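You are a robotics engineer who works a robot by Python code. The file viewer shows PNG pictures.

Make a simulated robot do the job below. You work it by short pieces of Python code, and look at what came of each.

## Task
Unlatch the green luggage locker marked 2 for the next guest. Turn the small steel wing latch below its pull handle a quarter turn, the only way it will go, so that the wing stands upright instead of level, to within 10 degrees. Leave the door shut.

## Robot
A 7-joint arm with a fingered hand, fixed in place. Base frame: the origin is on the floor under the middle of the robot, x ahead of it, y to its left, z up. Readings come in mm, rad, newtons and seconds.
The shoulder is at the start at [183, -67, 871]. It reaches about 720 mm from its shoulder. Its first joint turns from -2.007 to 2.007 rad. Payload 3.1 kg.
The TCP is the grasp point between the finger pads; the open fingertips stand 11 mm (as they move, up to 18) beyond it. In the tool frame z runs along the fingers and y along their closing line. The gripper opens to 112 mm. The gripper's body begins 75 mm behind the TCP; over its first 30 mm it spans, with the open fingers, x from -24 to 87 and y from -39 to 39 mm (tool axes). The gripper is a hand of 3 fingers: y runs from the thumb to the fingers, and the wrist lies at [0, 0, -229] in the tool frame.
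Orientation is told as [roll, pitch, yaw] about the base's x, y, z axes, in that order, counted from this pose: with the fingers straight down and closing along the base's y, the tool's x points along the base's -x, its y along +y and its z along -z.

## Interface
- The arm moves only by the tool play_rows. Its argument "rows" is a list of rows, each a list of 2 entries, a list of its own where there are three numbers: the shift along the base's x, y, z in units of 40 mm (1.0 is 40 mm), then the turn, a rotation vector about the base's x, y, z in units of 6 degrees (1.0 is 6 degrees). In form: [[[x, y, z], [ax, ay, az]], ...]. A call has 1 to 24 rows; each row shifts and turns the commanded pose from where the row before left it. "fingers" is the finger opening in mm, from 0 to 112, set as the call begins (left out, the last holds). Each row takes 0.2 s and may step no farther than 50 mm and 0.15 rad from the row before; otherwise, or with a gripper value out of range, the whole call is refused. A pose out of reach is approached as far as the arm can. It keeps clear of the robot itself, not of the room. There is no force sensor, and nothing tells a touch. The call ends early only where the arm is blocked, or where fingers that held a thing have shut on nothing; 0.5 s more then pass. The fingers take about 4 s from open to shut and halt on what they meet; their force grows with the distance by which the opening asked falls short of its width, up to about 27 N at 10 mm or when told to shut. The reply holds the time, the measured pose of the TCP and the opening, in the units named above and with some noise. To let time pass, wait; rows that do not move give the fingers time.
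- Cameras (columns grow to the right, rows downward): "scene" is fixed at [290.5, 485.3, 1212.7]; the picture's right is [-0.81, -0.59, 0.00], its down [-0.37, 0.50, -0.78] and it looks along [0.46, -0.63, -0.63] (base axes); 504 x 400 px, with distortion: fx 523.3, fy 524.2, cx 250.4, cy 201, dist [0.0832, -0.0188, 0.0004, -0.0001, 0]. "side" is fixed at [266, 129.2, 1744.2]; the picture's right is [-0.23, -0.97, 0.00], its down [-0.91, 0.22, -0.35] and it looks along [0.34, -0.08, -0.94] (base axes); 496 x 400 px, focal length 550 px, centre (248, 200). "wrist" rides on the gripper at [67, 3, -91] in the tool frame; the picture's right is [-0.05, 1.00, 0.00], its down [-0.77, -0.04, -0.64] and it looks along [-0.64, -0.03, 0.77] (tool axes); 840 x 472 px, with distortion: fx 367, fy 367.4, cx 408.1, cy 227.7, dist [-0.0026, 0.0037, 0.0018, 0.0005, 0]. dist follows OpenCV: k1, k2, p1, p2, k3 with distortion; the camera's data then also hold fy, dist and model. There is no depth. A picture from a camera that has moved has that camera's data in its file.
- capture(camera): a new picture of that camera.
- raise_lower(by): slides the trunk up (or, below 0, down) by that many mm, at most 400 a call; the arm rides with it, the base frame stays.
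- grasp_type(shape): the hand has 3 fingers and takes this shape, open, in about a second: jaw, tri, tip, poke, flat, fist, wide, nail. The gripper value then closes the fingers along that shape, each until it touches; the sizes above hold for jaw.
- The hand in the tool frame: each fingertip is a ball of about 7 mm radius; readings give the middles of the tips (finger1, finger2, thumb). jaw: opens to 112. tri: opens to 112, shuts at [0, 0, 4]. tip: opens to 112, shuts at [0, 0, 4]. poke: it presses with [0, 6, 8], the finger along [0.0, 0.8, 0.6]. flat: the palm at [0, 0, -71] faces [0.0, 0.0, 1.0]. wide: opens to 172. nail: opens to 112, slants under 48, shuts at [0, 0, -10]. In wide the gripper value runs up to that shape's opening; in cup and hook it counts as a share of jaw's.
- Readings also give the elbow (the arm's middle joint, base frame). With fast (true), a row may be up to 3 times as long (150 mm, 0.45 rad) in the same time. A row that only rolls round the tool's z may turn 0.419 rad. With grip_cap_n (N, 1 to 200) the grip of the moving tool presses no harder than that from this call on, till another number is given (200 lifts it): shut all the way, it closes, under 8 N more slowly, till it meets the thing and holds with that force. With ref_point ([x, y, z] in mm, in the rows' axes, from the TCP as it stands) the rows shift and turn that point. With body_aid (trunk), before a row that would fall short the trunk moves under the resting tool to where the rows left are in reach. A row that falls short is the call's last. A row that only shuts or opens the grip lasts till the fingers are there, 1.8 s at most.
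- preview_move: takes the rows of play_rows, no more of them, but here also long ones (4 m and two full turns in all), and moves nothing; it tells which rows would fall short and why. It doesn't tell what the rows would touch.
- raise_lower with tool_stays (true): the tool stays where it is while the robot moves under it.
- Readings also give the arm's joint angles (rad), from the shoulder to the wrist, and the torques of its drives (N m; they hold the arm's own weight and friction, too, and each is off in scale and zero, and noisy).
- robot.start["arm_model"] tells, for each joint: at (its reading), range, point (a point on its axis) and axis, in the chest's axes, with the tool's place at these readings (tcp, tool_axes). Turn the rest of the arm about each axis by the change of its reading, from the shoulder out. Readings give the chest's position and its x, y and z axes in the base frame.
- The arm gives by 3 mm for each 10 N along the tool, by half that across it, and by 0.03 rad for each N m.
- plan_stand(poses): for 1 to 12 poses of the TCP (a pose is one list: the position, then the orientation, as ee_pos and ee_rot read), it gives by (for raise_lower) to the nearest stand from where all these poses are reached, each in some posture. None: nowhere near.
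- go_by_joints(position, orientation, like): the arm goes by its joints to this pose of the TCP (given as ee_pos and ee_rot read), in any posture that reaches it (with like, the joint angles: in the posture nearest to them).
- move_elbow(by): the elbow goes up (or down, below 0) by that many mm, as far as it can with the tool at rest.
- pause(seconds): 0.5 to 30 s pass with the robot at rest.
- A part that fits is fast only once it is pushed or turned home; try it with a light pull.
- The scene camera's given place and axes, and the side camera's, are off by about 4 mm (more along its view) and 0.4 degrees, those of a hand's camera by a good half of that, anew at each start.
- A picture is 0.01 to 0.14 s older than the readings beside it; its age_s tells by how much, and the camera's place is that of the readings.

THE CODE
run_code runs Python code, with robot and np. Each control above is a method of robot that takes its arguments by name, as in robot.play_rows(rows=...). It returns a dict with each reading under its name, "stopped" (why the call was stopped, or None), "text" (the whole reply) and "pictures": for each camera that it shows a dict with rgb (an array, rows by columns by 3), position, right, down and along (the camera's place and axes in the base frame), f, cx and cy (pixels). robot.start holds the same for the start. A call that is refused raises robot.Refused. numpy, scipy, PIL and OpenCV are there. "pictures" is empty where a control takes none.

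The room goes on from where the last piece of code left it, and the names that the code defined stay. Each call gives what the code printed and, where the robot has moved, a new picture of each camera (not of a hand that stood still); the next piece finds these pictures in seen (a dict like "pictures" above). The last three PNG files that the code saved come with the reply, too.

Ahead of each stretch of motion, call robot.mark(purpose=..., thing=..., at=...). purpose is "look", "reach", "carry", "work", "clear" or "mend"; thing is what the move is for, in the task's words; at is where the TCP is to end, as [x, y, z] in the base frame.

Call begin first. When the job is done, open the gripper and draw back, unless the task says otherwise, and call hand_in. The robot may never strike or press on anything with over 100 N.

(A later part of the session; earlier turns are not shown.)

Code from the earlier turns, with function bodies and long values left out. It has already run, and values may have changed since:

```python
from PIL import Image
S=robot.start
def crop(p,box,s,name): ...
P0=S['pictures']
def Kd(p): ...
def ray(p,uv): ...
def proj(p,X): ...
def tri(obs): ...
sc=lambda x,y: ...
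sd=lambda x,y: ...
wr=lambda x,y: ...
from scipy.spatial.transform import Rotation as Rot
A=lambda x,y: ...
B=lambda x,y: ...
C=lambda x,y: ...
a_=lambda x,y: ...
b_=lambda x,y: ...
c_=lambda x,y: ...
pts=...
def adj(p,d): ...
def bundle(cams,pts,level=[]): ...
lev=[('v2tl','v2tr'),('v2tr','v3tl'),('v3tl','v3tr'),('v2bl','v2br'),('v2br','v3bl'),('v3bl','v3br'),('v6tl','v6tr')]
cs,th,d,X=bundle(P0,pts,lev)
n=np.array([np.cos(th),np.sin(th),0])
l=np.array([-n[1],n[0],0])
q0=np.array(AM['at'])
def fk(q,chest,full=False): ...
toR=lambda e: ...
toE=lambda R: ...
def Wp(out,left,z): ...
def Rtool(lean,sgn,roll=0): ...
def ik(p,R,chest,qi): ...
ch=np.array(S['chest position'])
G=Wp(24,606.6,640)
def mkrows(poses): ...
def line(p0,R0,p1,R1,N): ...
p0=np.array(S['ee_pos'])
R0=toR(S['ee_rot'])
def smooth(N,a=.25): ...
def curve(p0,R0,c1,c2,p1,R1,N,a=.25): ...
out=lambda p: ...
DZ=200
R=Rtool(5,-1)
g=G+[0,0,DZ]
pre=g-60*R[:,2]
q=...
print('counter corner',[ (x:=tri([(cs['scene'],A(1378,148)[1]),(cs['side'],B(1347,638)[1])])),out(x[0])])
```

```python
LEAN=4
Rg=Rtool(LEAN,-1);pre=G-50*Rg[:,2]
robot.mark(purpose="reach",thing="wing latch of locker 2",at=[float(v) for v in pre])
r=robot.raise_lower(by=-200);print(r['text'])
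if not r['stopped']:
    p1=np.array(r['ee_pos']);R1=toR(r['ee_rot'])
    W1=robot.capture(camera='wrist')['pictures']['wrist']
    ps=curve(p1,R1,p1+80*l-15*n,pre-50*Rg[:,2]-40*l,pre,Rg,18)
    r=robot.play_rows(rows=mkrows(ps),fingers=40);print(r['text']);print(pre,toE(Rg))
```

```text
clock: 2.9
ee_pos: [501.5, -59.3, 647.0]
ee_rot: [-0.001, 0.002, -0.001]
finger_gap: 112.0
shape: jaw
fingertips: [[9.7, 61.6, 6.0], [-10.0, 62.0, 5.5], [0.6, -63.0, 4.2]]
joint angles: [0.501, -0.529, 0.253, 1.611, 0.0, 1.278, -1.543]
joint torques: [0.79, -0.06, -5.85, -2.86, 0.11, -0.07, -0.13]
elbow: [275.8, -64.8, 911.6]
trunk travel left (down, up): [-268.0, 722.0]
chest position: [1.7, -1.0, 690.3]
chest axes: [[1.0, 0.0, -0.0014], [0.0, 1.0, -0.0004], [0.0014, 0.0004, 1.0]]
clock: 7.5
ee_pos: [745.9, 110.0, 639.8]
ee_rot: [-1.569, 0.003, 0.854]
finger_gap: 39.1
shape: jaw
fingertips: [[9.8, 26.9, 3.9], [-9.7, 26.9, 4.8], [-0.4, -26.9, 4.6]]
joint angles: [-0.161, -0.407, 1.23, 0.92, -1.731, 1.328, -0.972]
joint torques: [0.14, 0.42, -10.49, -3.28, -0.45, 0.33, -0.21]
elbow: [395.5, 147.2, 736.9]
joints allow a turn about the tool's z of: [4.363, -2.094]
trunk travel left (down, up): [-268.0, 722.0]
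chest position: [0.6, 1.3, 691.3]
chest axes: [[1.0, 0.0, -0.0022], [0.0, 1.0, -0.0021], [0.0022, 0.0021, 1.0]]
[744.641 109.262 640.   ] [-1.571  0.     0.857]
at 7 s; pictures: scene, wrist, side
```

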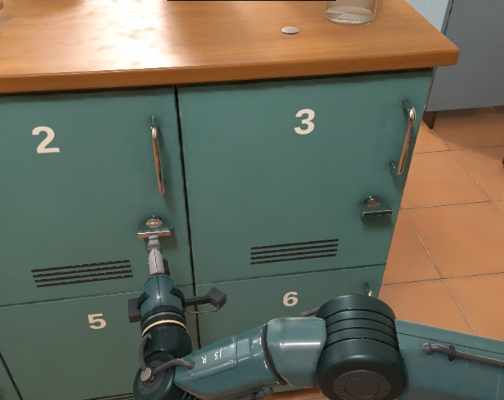

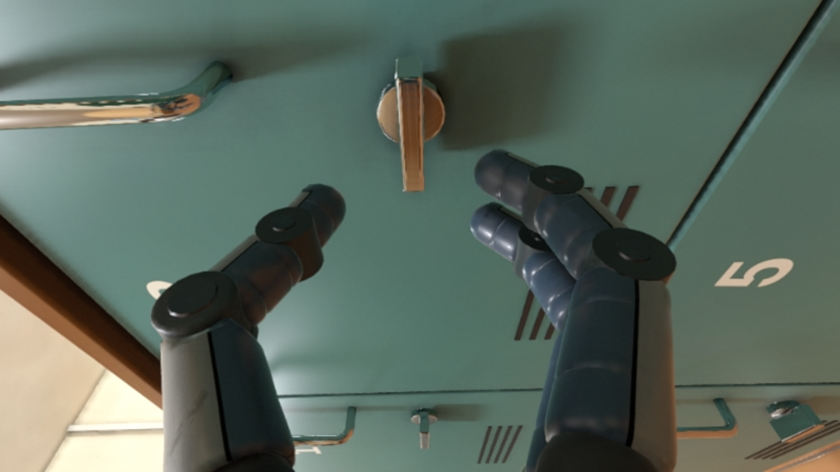

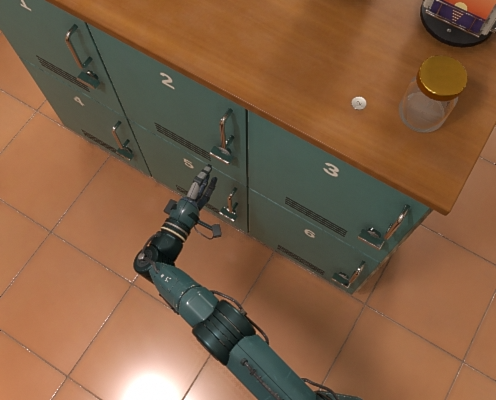

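```python
P2=dict(seen);r2=r
crop(P2['wrist'],(360,45,470,205),7,'a.png')
crop(W1,(0,0,840,472),2,'b.png')
crop(P2['wrist'],(0,0,840,472),2,'c.png')
for k in ('_L','_R','_Lb','_Rb','_Llo','_Rlo','hbot','v2tl','v2br'):print(k,proj(P2['wrist'],X[k]),(proj(P2['wrist'],X[k])+.5-[360,45])*7)
Rr=toR(r['ee_rot'])
for t in r['fingertips']:print((proj(P2['wrist'],np.array(r['ee_pos'])+Rr@t)+.5)*2)
```

```text
_L [[406.868 185.065]] [[331.575 983.953]]
_R [[407.02   71.954]] [[332.642 192.178]]
_Lb [[403.023 162.658]] [[304.662 827.106]]
_Rb [[410.081  55.294]] [[354.065  75.557]]
_Llo [[415.644 189.187]] [[ 393.005 1012.806]]
_Rlo [[420.975  72.533]] [[430.328 196.229]]
hbot [[226.607  68.422]] [[-930.25   167.453]]
v2tl [[517.027 337.82 ]] [[1102.689 2053.238]]
v2br [[636.062 182.166]] [[1935.935  963.661]]
[[1000.058  332.26 ]]
[[986.176 431.752]]
[[656.934 399.481]]
at 7 s; pictures: a.png, b.png, c.png
```

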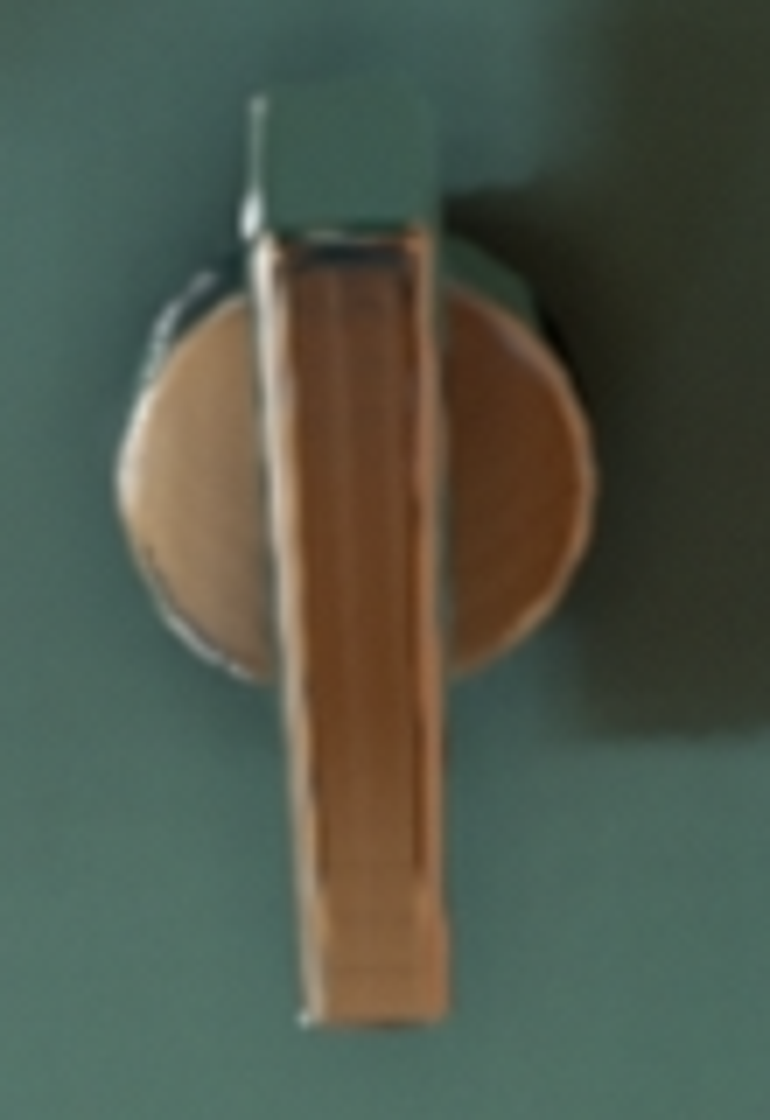

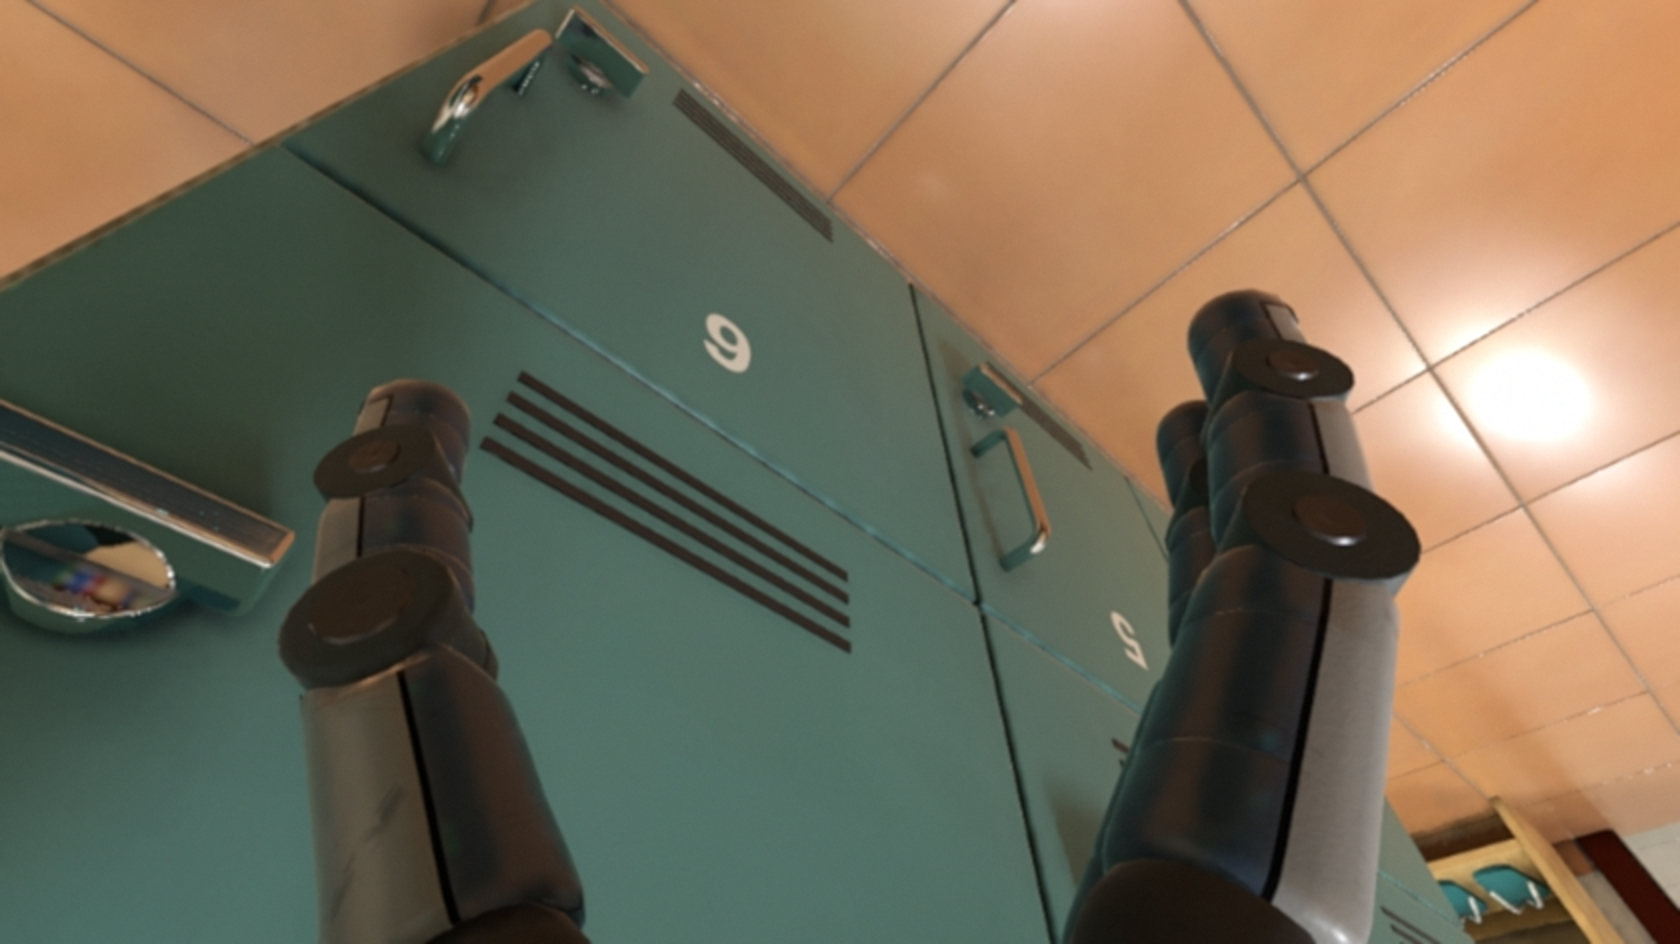

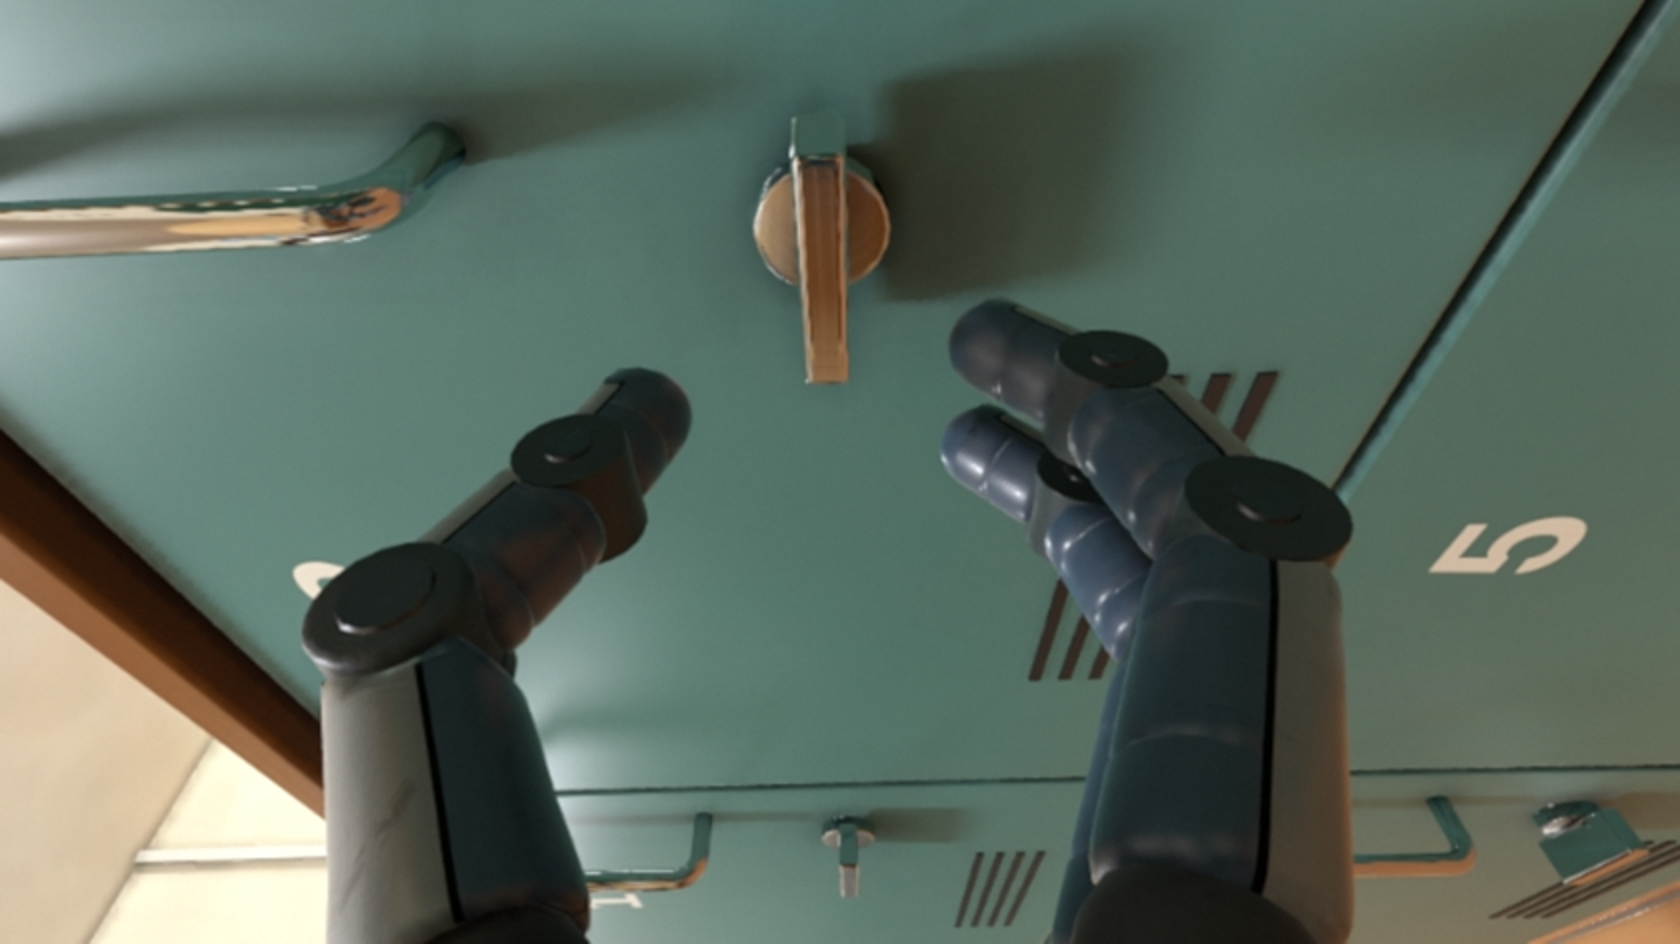

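```python
e_=lambda x,y:('wrist2',(360+x/7-.5,45+y/7-.5));E=lambda x,y:('wrist2',(x/2-.5,y/2-.5));D=lambda x,y:('wrist1',(x/2-.5,y/2-.5))
pts2={k:list(v) for k,v in pts.items()}
for k,o in {'_L':e_(306,1022),'_R':e_(256,245),'_Llo':e_(448,1022),'_Rlo':e_(433,240),'_Rb':e_(254,90),'v2tl':E(1037,680),'v2br':E(1270,372),
 'v3tl':D(851,649),'v3bl':D(848,577),'v3tr':D(483,442),'v3br':D(521,376),'cross':D(978,602),'v6tl':D(832,240),'v6tr':D(673,102)}.items():pts2[k].append(o)
cams=dict(P0);cams['wrist1']=W1;cams['wrist2']=P2['wrist']
cs2,th2,d2,X2=bundle(cams,pts2,lev+[('_L','_R'),('_Llo','_Rlo')])
print(np.degrees(th2),d2)
for k,v in X2.items():print(k,v,'out',round(out(v),1),'left',round(v@l,1))
def onplane(p,uv,o_):
    o,v=ray(p,uv);return o+v*((d-o_-o@n)/(v@n))
for cam in (P2['wrist'],cs2['wrist2']):
  for nm,uv,o_ in (('rose',(357,480),8),('roseT',(117,485),8),('roseB',(597,480),8),('R',(342,240),30),('L',(376,1026),30),('Rb',(340,85),8)):
    v=onplane(cam,e_(*uv)[1],o_);print(nm,round(v@l,1),round(v[2],1),end=' | ')
  print()
```

```text
cost 35.33506973446549 87
[[ 1.542 -1.848 -0.309  0.277  0.662  0.317]
 [ 0.743  1.463  1.019 -0.058 -0.082 -0.086]
 [ 1.314  2.959  0.711  0.105 -0.222  0.134]
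 [-1.473 -0.786 -0.369  0.004 -0.269  0.02 ]
 [-0.295 -0.727 -0.714  0.228 -0.159  0.023]]
-44.89609442635565 523.4710005368869
v2tl [947.751 209.501 557.536] out 0.8 left 817.5
v2tr [834.569  95.933 557.511] out 0.8 left 657.2
v2br [834.574  96.263 519.262] out 1.0 left 657.4
v2bl [948.084 210.093 519.273] out 1.0 left 818.2
v3tl [686.634 -52.229 557.644] out 0.9 left 447.8
v3tr [ 573.423 -166.344  557.605] out 0.5 left 287.0
v3bl [686.214 -52.216 519.475] out 1.2 left 447.5
v3br [ 573.485 -166.168  519.535] out 0.6 left 287.2
cross [762.019  20.722 475.606] out -0.9 left 552.7
v6tl [684.837 -53.726 155.29 ] out 1.2 left 445.5
v6tr [ 572.675 -166.959  155.292] out 0.6 left 286.1
htop [785.126  46.615 832.318] out 1.0 left 587.3
hbot [785.957  46.505 718.632] out 0.3 left 587.8
_L [797.281  98.509 643.599] out 29.0 left 632.7
_R [761.772  63.086 643.324] out 29.1 left 582.5
_Lb [809.292  85.58  644.949] out 11.4 left 632.0
_Rb [774.232  48.817 643.668] out 10.2 left 581.2
_Llo [798.174  98.928 634.545] out 28.7 left 633.6
_Rlo [761.351  63.559 634.368] out 29.8 left 582.5
_L3 [ 535.752 -162.133  645.2  ] out 30.2 left 263.4
_R3 [ 500.078 -196.473  646.611] out 31.2 left 213.9
rose 606.8 639.5 | roseT 606.4 654.7 | roseB 607.5 624.2 | R 583.0 639.5 | L 633.4 639.5 | Rb 582.7 639.5 | 
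rose 606.0 639.0 | roseT 605.5 654.2 | roseB 606.7 623.8 | R 582.2 638.9 | L 632.5 639.2 | Rb 582.0 638.9 |
at 7 s; pictures: none, as the robot has not moved
```

```python
AX=Wp(19.8,607.4,639.4);G=AX-4.5*Rg[:,2]
robot.mark(purpose="reach",thing="wing latch of locker 2",at=[float(v) for v in G])
p=np.array(r['ee_pos'])
ps=[(p+(G-p)*s,Rg) for s in smooth(6,.35)]
r=robot.play_rows(rows=mkrows(ps),fingers=24);print(r['text'],G)
if not r['stopped'] and np.linalg.norm(np.array(r['ee_pos'])-G)<2.5:
    r=robot.play_rows(rows=[[[0,0,0],[0,0,0]]],fingers=0,grip_cap_n=20);print(r['text'])
```

```text
clock: 9.2
ee_pos: [781.9, 77.9, 638.4]
ee_rot: [-1.569, 0.003, 0.854]
finger_gap: 23.2
shape: jaw
fingertips: [[10.4, 18.6, 5.1], [-9.7, 17.8, 4.3], [0.4, -18.6, 2.8]]
joint angles: [-0.201, -0.25, 1.34, 0.689, -1.758, 1.208, -1.079]
joint torques: [0.47, -0.39, -11.15, -3.12, -0.57, 0.36, -0.15]
elbow: [412.5, 131.5, 711.5]
joints allow a turn about the tool's z of: [4.363, -1.92]
trunk travel left (down, up): [-268.0, 722.0]
chest position: [0.7, 1.2, 691.3]
chest axes: [[1.0, 0.0, -0.0023], [0.0, 1.0, -0.002], [0.0023, 0.002, 1.0]] [782.565  77.065 639.4  ]
clock: 11.0
ee_pos: [781.2, 77.5, 638.6]
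ee_rot: [-1.567, 0.004, 0.857]
finger_gap: 5.2
shape: jaw
fingertips: [[10.9, 9.6, 3.9], [-10.2, 8.8, 4.3], [-0.5, -8.9, 2.6]]
joint angles: [-0.199, -0.253, 1.339, 0.693, -1.756, 1.21, -1.077]
joint torques: [0.85, 0.06, -12.94, -4.04, -1.1, 1.04, -0.14]
elbow: [407.0, 130.9, 711.6]
joints allow a turn about the tool's z of: [4.363, -1.92]
trunk travel left (down, up): [-268.0, 722.0]
chest position: [3.0, 1.8, 691.6]
chest axes: [[1.0, 0.0, -0.003], [0.0, 1.0, -0.0021], [0.003, 0.0021, 1.0]]
at 11 s; pictures: scene, wrist, side
```

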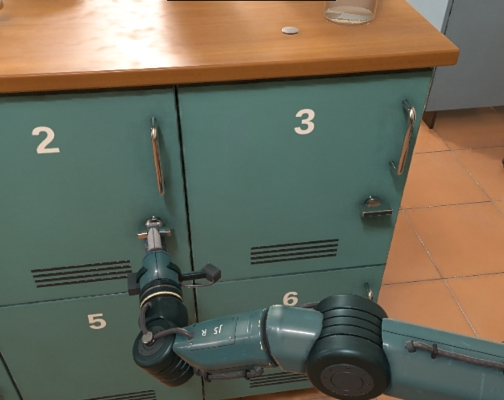

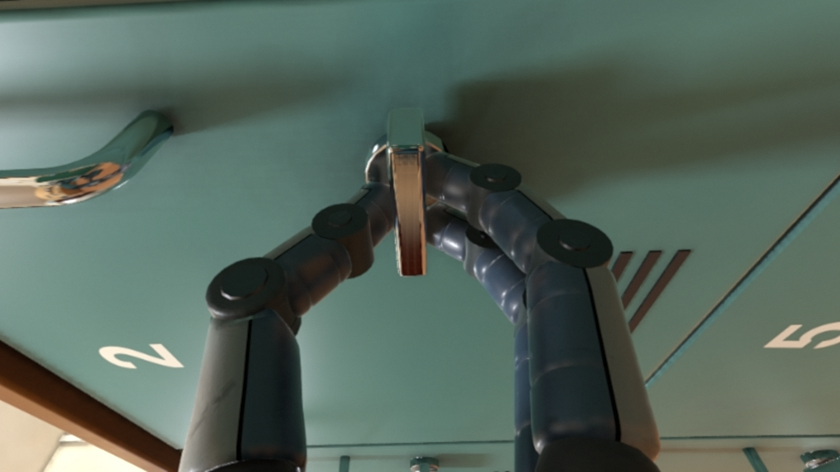

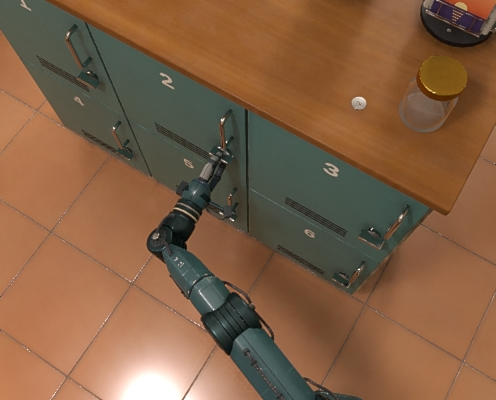

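```python
P3=dict(seen);r3=r
zt=Rg[:,2]
def roll(deg,N,a=.3):
    return [[[0,0,0],[float(v) for v in zt*deg*ds/6]] for ds in np.diff(smooth(N,a))]
robot.mark(purpose="work",thing="wing latch of locker 2",at=[float(v) for v in G])
r=robot.play_rows(rows=roll(-12,3));print(r['text'])
w=robot.capture(camera='wrist')['pictures']['wrist']
def pair(ps,box,s,name):
    Image.fromarray(np.hstack([np.array(Image.fromarray(p['rgb']).crop(box).resize(((box[2]-box[0])*s,(box[3]-box[1])*s),Image.BICUBIC)) for p in ps])).save(name)
pair([P3['wrist'],w],(340,90,490,300),5,'a.png')
```

```text
clock: 11.9
ee_pos: [781.1, 77.7, 638.6]
ee_rot: [-1.567, 0.204, 0.858]
finger_gap: 5.2
shape: jaw
fingertips: [[9.7, 11.2, 5.3], [-9.8, 8.7, 4.4], [-0.5, -8.9, 2.6]]
joint angles: [-0.225, -0.22, 1.328, 0.712, -1.765, 1.206, -1.265]
joint torques: [0.54, 0.88, -13.22, -3.99, -1.21, 1.33, -0.36]
elbow: [409.8, 132.8, 717.8]
joints allow a turn about the tool's z of: [4.538, -1.745]
trunk travel left (down, up): [-268.0, 722.0]
chest position: [3.2, 1.9, 691.6]
chest axes: [[1.0, 0.0001, -0.0034], [-0.0001, 1.0, -0.0022], [0.0034, 0.0022, 1.0]]
at 12 s; pictures: scene, wrist, side, a.png
```

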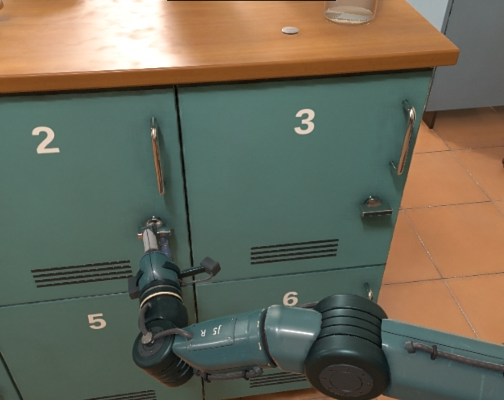

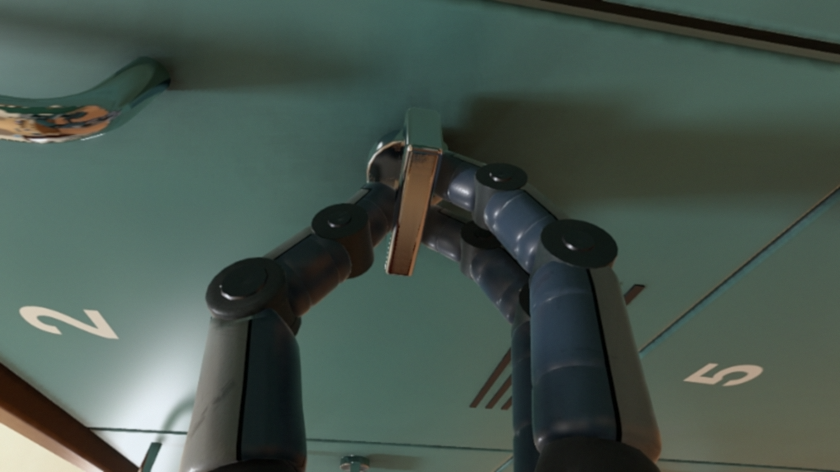

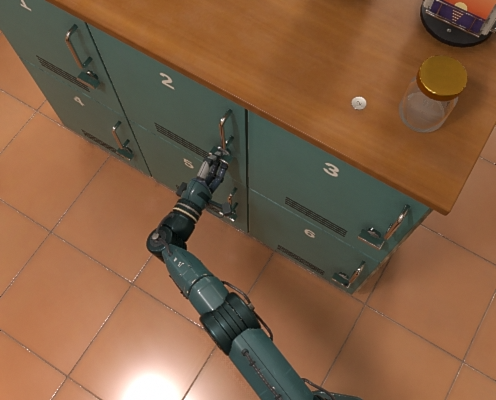

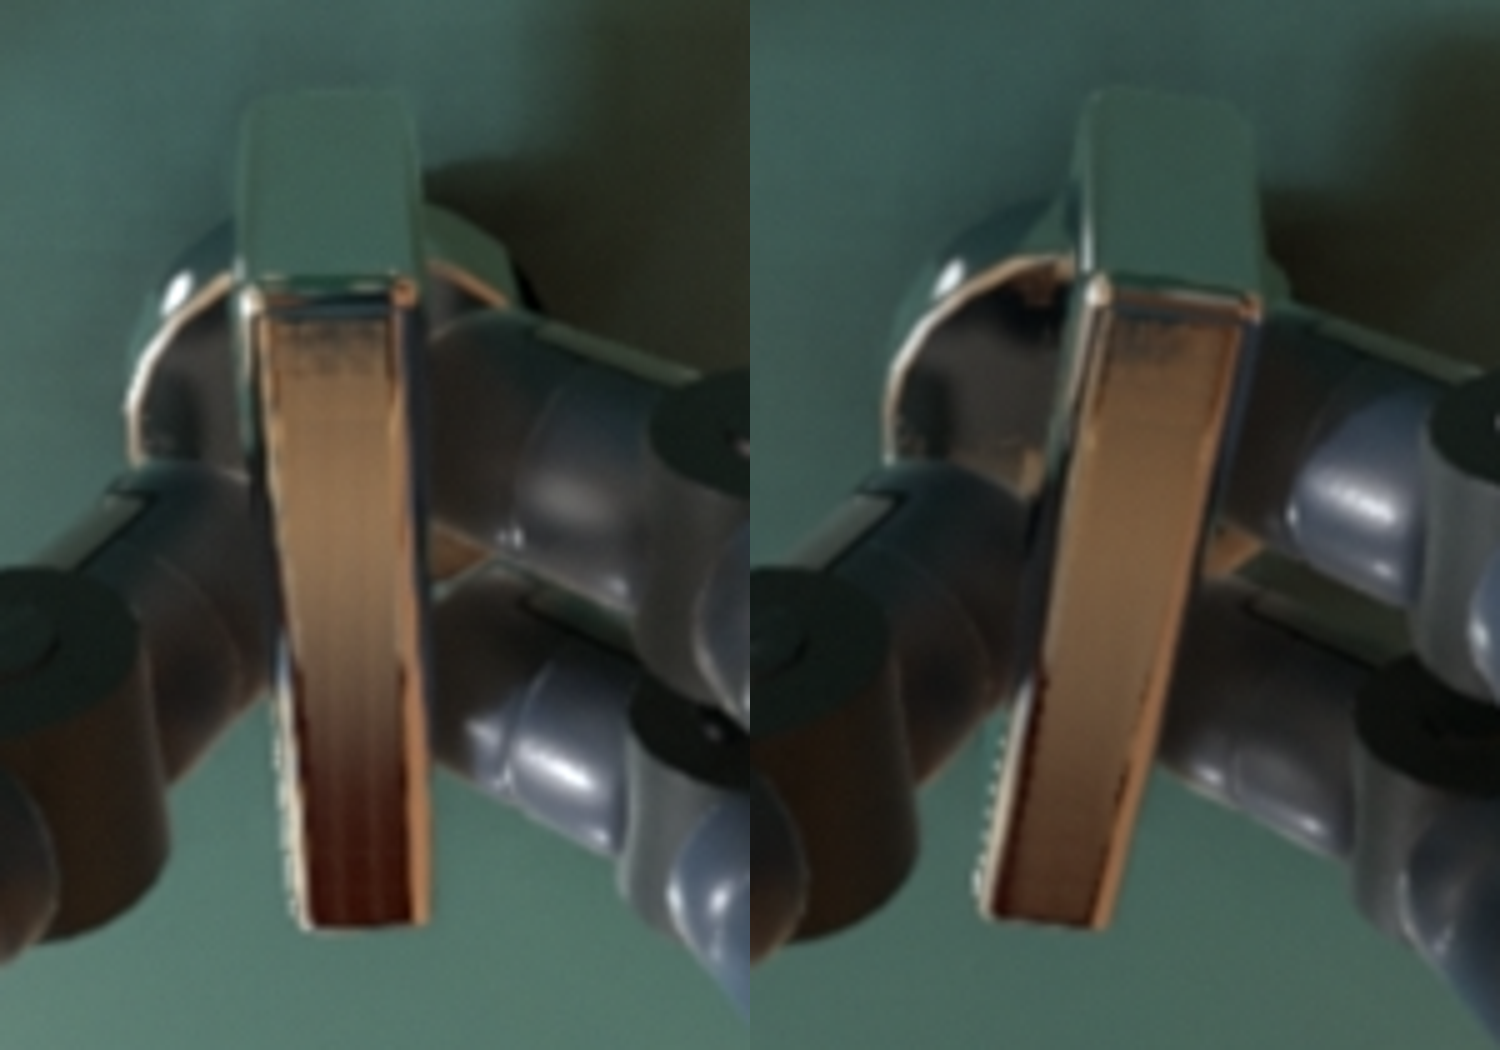

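```python
def wing(cam,uvR,uvL,o_=30):
    a=onplane(cam,uvR,o_);b=onplane(cam,uvL,o_);v=b-a
    return dict(cw=round(np.degrees(np.arctan2(v[2],v@l)),1),len=round(np.linalg.norm(v),1),left=round((a+b)@l/2,1),z=round((a+b)[2]/2,1))
u=lambda x,y:(340+x/5-.5,90+y/5-.5)
print(wing(P3['wrist'],u(330,295),u(363,930)))
print(wing(w,u(1174-750,302),u(1045-750,928)))
pair([P0['scene'],P3['scene'],seen['scene']],(125,205,185,265),8,'a.png')
```

```text
{'cw': np.float64(0.1), 'len': np.float64(50.7), 'left': np.float64(609.7), 'z': np.float64(639.5)}
{'cw': np.float64(-0.6), 'len': np.float64(52.0), 'left': np.float64(611.6), 'z': np.float64(637.1)}
at 12 s; pictures: a.png
```

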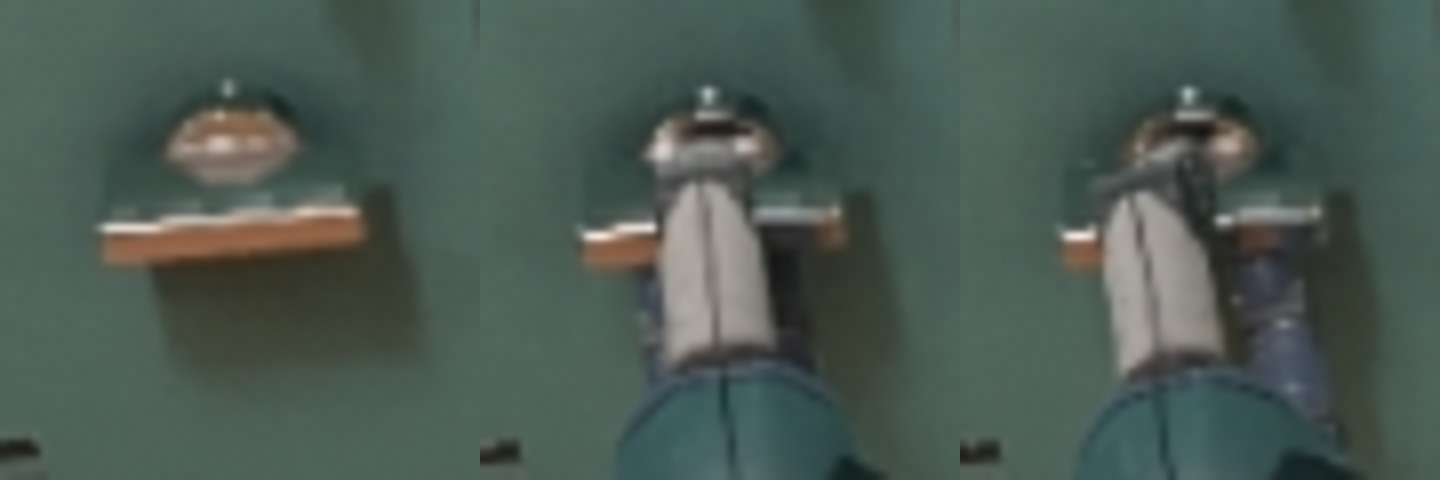

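```python
robot.mark(purpose="work",thing="wing latch of locker 2",at=[float(v) for v in G])
r=robot.play_rows(rows=roll(30,5));print(r['text'])
w=robot.capture(camera='wrist')['pictures']['wrist'];s_=robot.capture(camera='scene')['pictures']['scene']
pair([P3['wrist'],w],(340,90,490,300),5,'a.png')
pair([P3['scene'],s_],(125,205,185,265),8,'b.png')
```

```text
clock: 13.1
ee_pos: [780.7, 77.6, 638.9]
ee_rot: [-1.571, -0.311, 0.857]
finger_gap: 4.6
shape: jaw
fingertips: [[10.0, 9.2, 5.5], [-9.6, 9.8, 5.3], [-0.5, -8.9, 2.6]]
joint angles: [-0.164, -0.3, 1.351, 0.668, -1.751, 1.22, -0.777]
joint torques: [0.78, -0.02, -13.32, -4.64, -1.29, 1.15, -0.14]
elbow: [411.2, 129.2, 708.5]
joints allow a turn about the tool's z of: [4.014, -2.269]
trunk travel left (down, up): [-268.0, 722.0]
chest position: [3.1, 1.7, 691.6]
chest axes: [[1.0, 0.0, -0.0032], [0.0, 1.0, -0.0021], [0.0032, 0.0021, 1.0]]
at 13 s; pictures: scene, wrist, side, a.png, b.png
```

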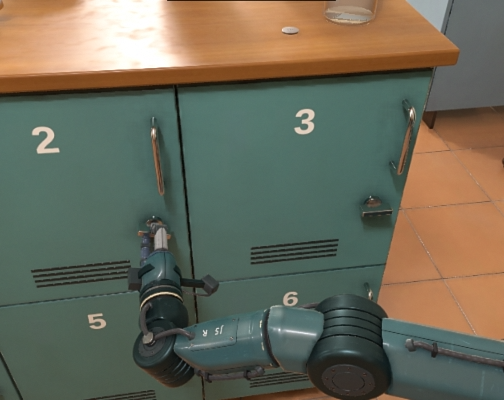

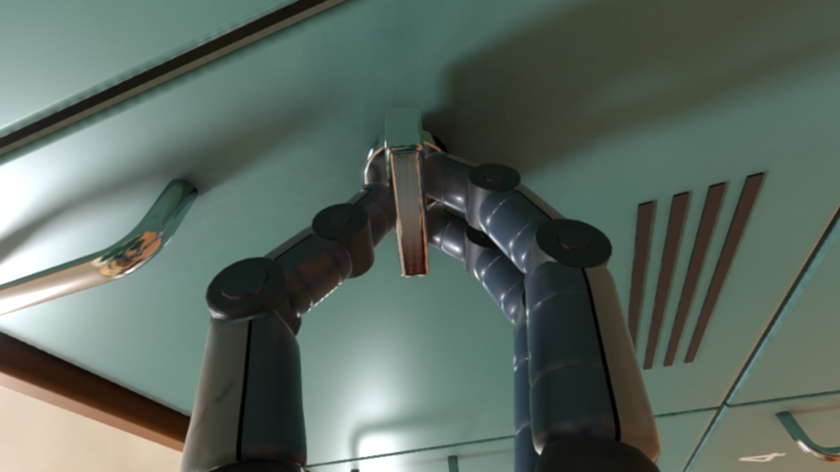

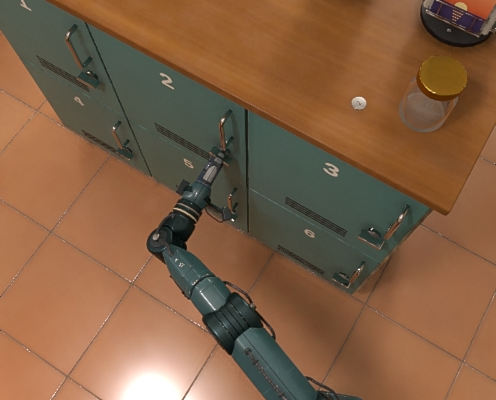

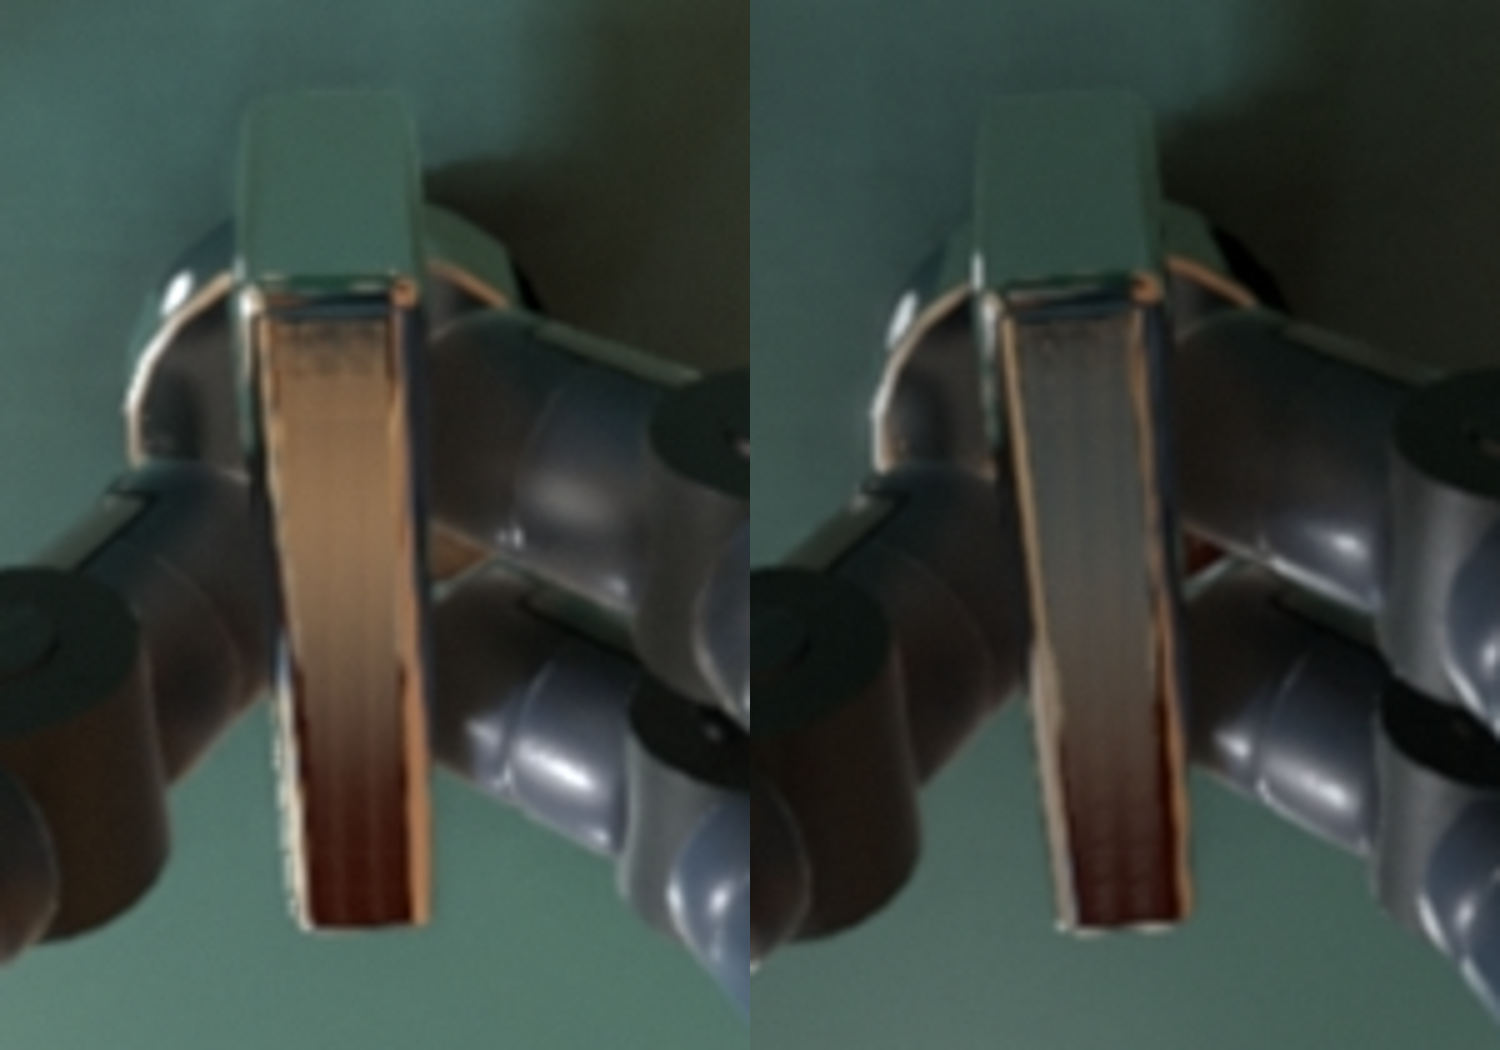

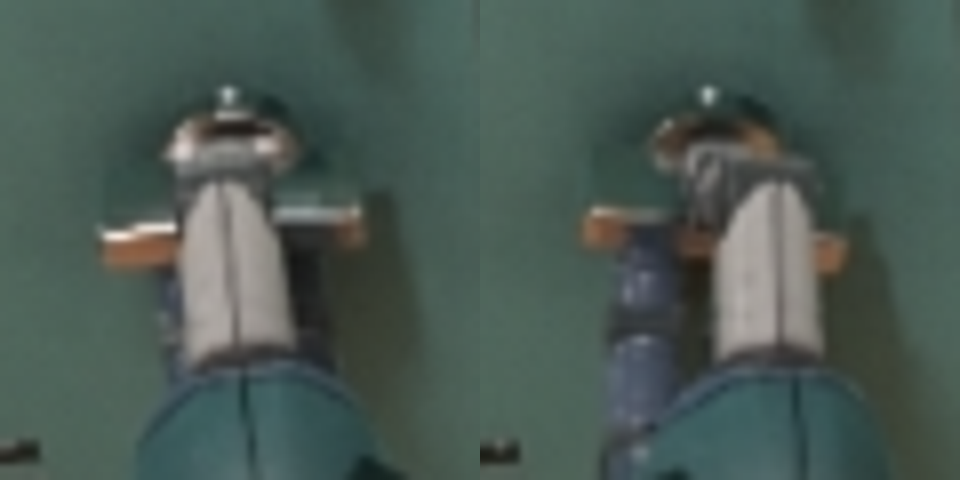

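```python
print(wing(w,u(1072-750,295),u(1125-750,930)))
rows=roll(73.5,10,.2)
pv=robot.preview_move(rows=rows)['text'];print(pv)
if pv.startswith('every row'):
    robot.mark(purpose="work",thing="wing latch of locker 2",at=[float(v) for v in G])
    r=robot.play_rows(rows=rows);print(r['text'])
    w=robot.capture(camera='wrist')['pictures']['wrist'];s_=robot.capture(camera='scene')['pictures']['scene']
    pair([P3['wrist'],w],(340,90,490,300),5,'a.png')
    pair([P3['scene'],s_],(125,205,185,265),8,'b.png')
```

```text
{'cw': np.float64(16.6), 'len': np.float64(51.1), 'left': np.float64(611.6), 'z': np.float64(640.1)}
every row is in reach
fingertips at the last pose, as now bent (base frame): [[791.0, 82.0, 630.0], [791.0, 82.0, 650.0], [778.0, 69.0, 639.0]]
clock: 15.3
ee_pos: [781.7, 76.9, 639.1]
ee_rot: [1.772, -1.549, -2.483]
finger_gap: 5.1
shape: jaw
fingertips: [[10.0, 8.4, 4.7], [-10.1, 8.1, 4.5], [0.1, -10.1, 3.9]]
joint angles: [-0.009, -0.497, 1.511, 0.34, -1.679, 1.234, 0.325]
joint torques: [-1.13, -0.95, -13.43, -4.9, -1.58, -0.15, -0.09]
elbow: [407.5, 114.8, 671.2]
joints allow a turn about the tool's z of: [2.793, -3.491]
trunk travel left (down, up): [-268.0, 722.0]
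chest position: [2.2, 1.6, 690.2]
chest axes: [[1.0, -0.0001, -0.0029], [0.0001, 1.0, -0.0016], [0.0029, 0.0016, 1.0]]
at 15 s; pictures: scene, wrist, side, a.png, b.png
```

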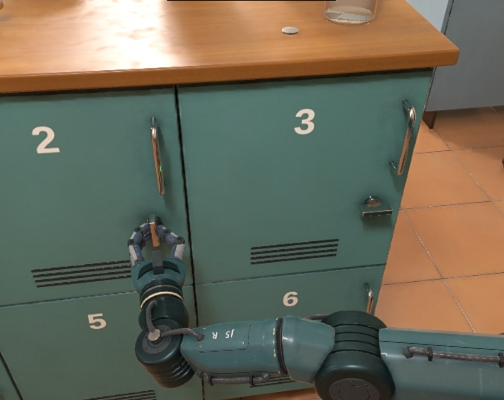

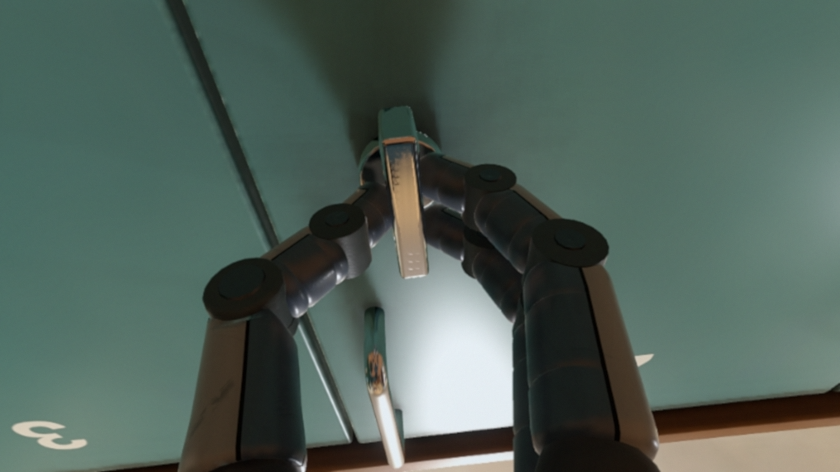

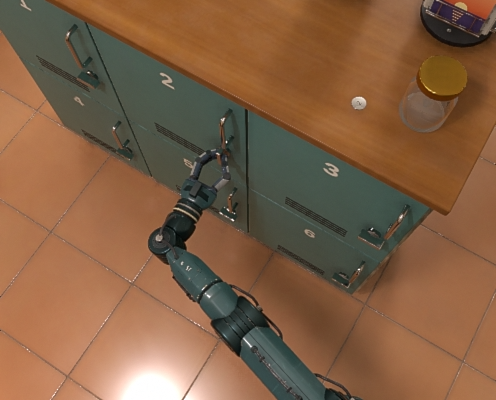

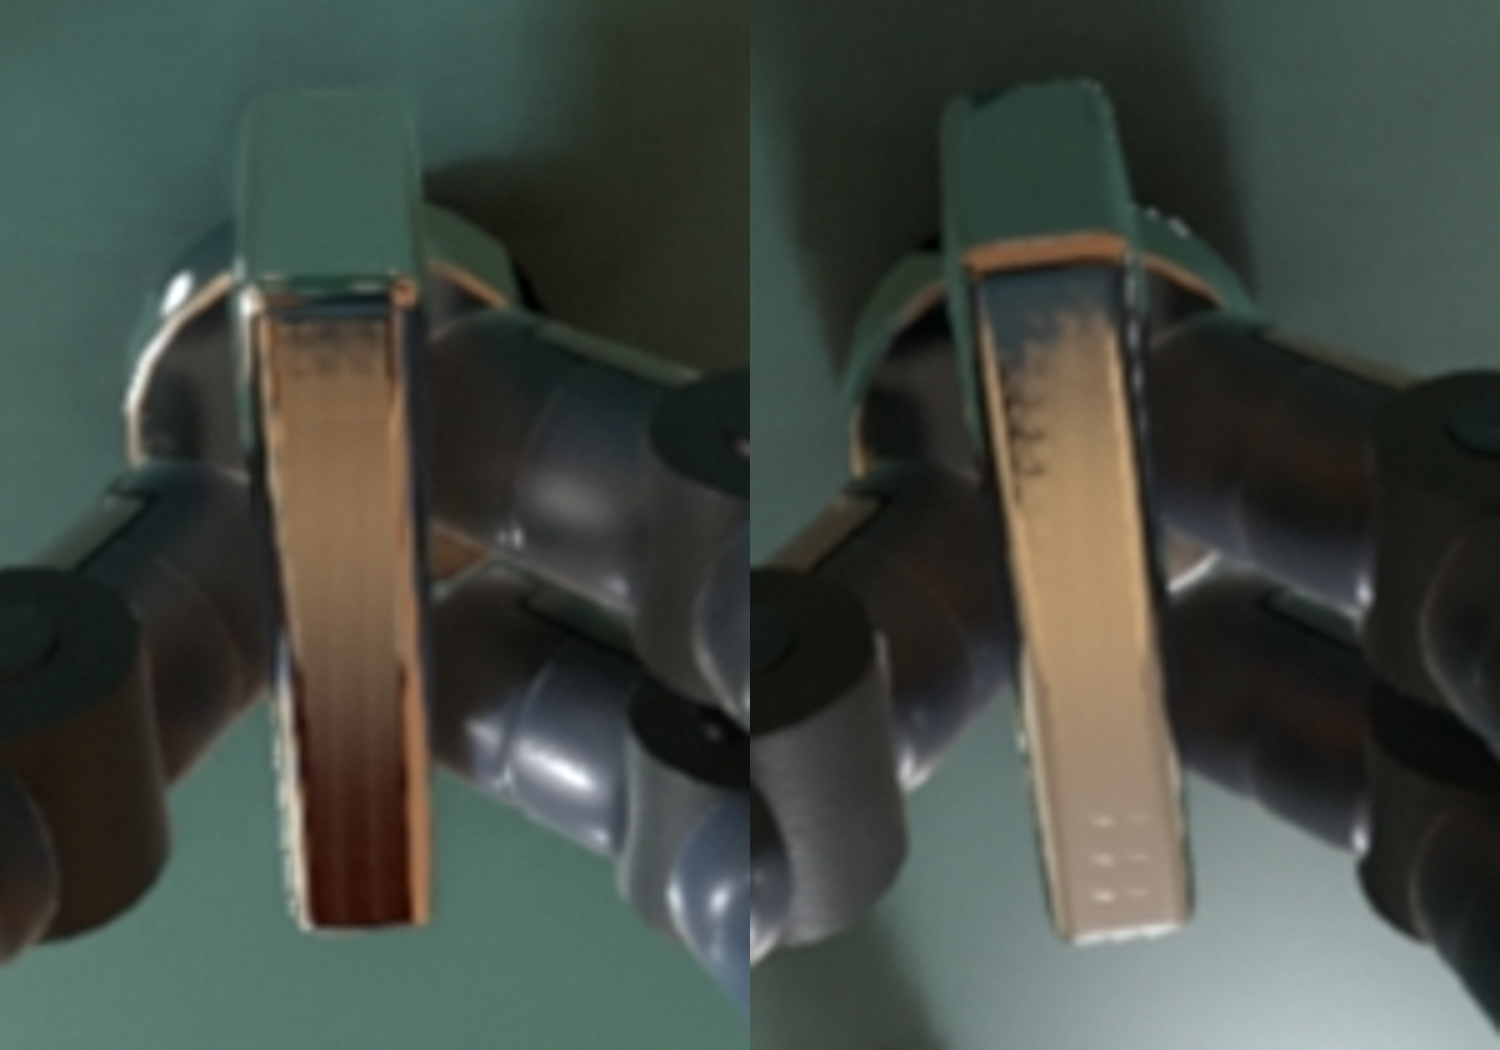

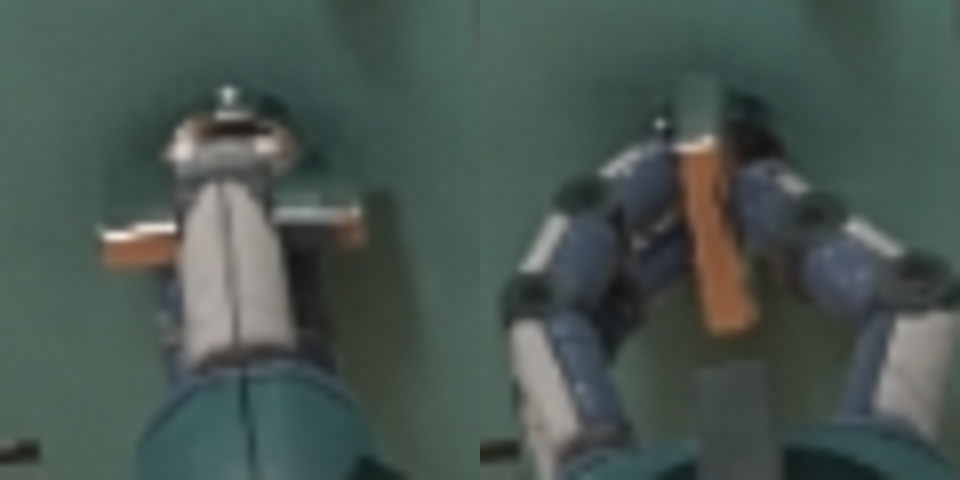

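```python
print(wing(w,u(1048-750,250),u(1124-750,938)))
us=lambda x,y:(125+x/8-.5,205+y/8-.5)
print(wing(cs2['scene'],us(732-480,332),us(697-480,146)))
```

```text
{'cw': np.float64(89.0), 'len': np.float64(52.1), 'left': np.float64(607.3), 'z': np.float64(640.8)}
{'cw': np.float64(88.4), 'len': np.float64(50.8), 'left': np.float64(607.6), 'z': np.float64(638.0)}
at 15 s; pictures: none, as the robot has not moved
```

```python
p=np.array(r['ee_pos']);Rn=toR(r['ee_rot']);back=p-100*zt
robot.mark(purpose="clear",thing="wing latch of locker 2",at=[float(v) for v in back])
r=robot.play_rows(rows=[[[0,0,0],[0,0,0]]],fingers=32);print(r['finger_gap'],r['stopped'])
if r['finger_gap']>25:
    r=robot.play_rows(rows=mkrows([(p+(back-p)*s,Rn) for s in smooth(8,.3)]),fingers=80);print(r['text'])
w=robot.capture(camera='wrist')['pictures']['wrist'];s_=robot.capture(camera='scene')['pictures']['scene'];t_=robot.capture(camera='side')['pictures']['side']
pair([w],(340,0,460,150),6,'a.png')
pair([P0['scene'],s_],(110,70,220,300),5,'b.png')
pair([P0['side'],t_],(170,80,280,210),6,'c.png')
```

```text
30.5 None
clock: 19.3
ee_pos: [706.1, 144.7, 639.5]
ee_rot: [1.784, -1.55, -2.492]
finger_gap: 77.2
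shape: jaw
fingertips: [[10.1, 47.2, 4.6], [-10.4, 47.1, 4.5], [0.5, -48.0, 3.3]]
joint angles: [0.218, -0.984, 1.464, 0.408, -1.602, 1.484, 0.326]
joint torques: [0.87, -0.12, -11.0, -2.9, -0.47, 0.28, -0.17]
elbow: [369.8, 136.6, 676.5]
joints allow a turn about the tool's z of: [2.793, -3.665]
trunk travel left (down, up): [-268.0, 722.0]
chest position: [0.3, 1.1, 683.9]
chest axes: [[1.0, 0.0, -0.002], [0.0, 1.0, -0.0019], [0.002, 0.0019, 1.0]]
at 19 s; pictures: scene, wrist, side, a.png, b.png, c.png
```

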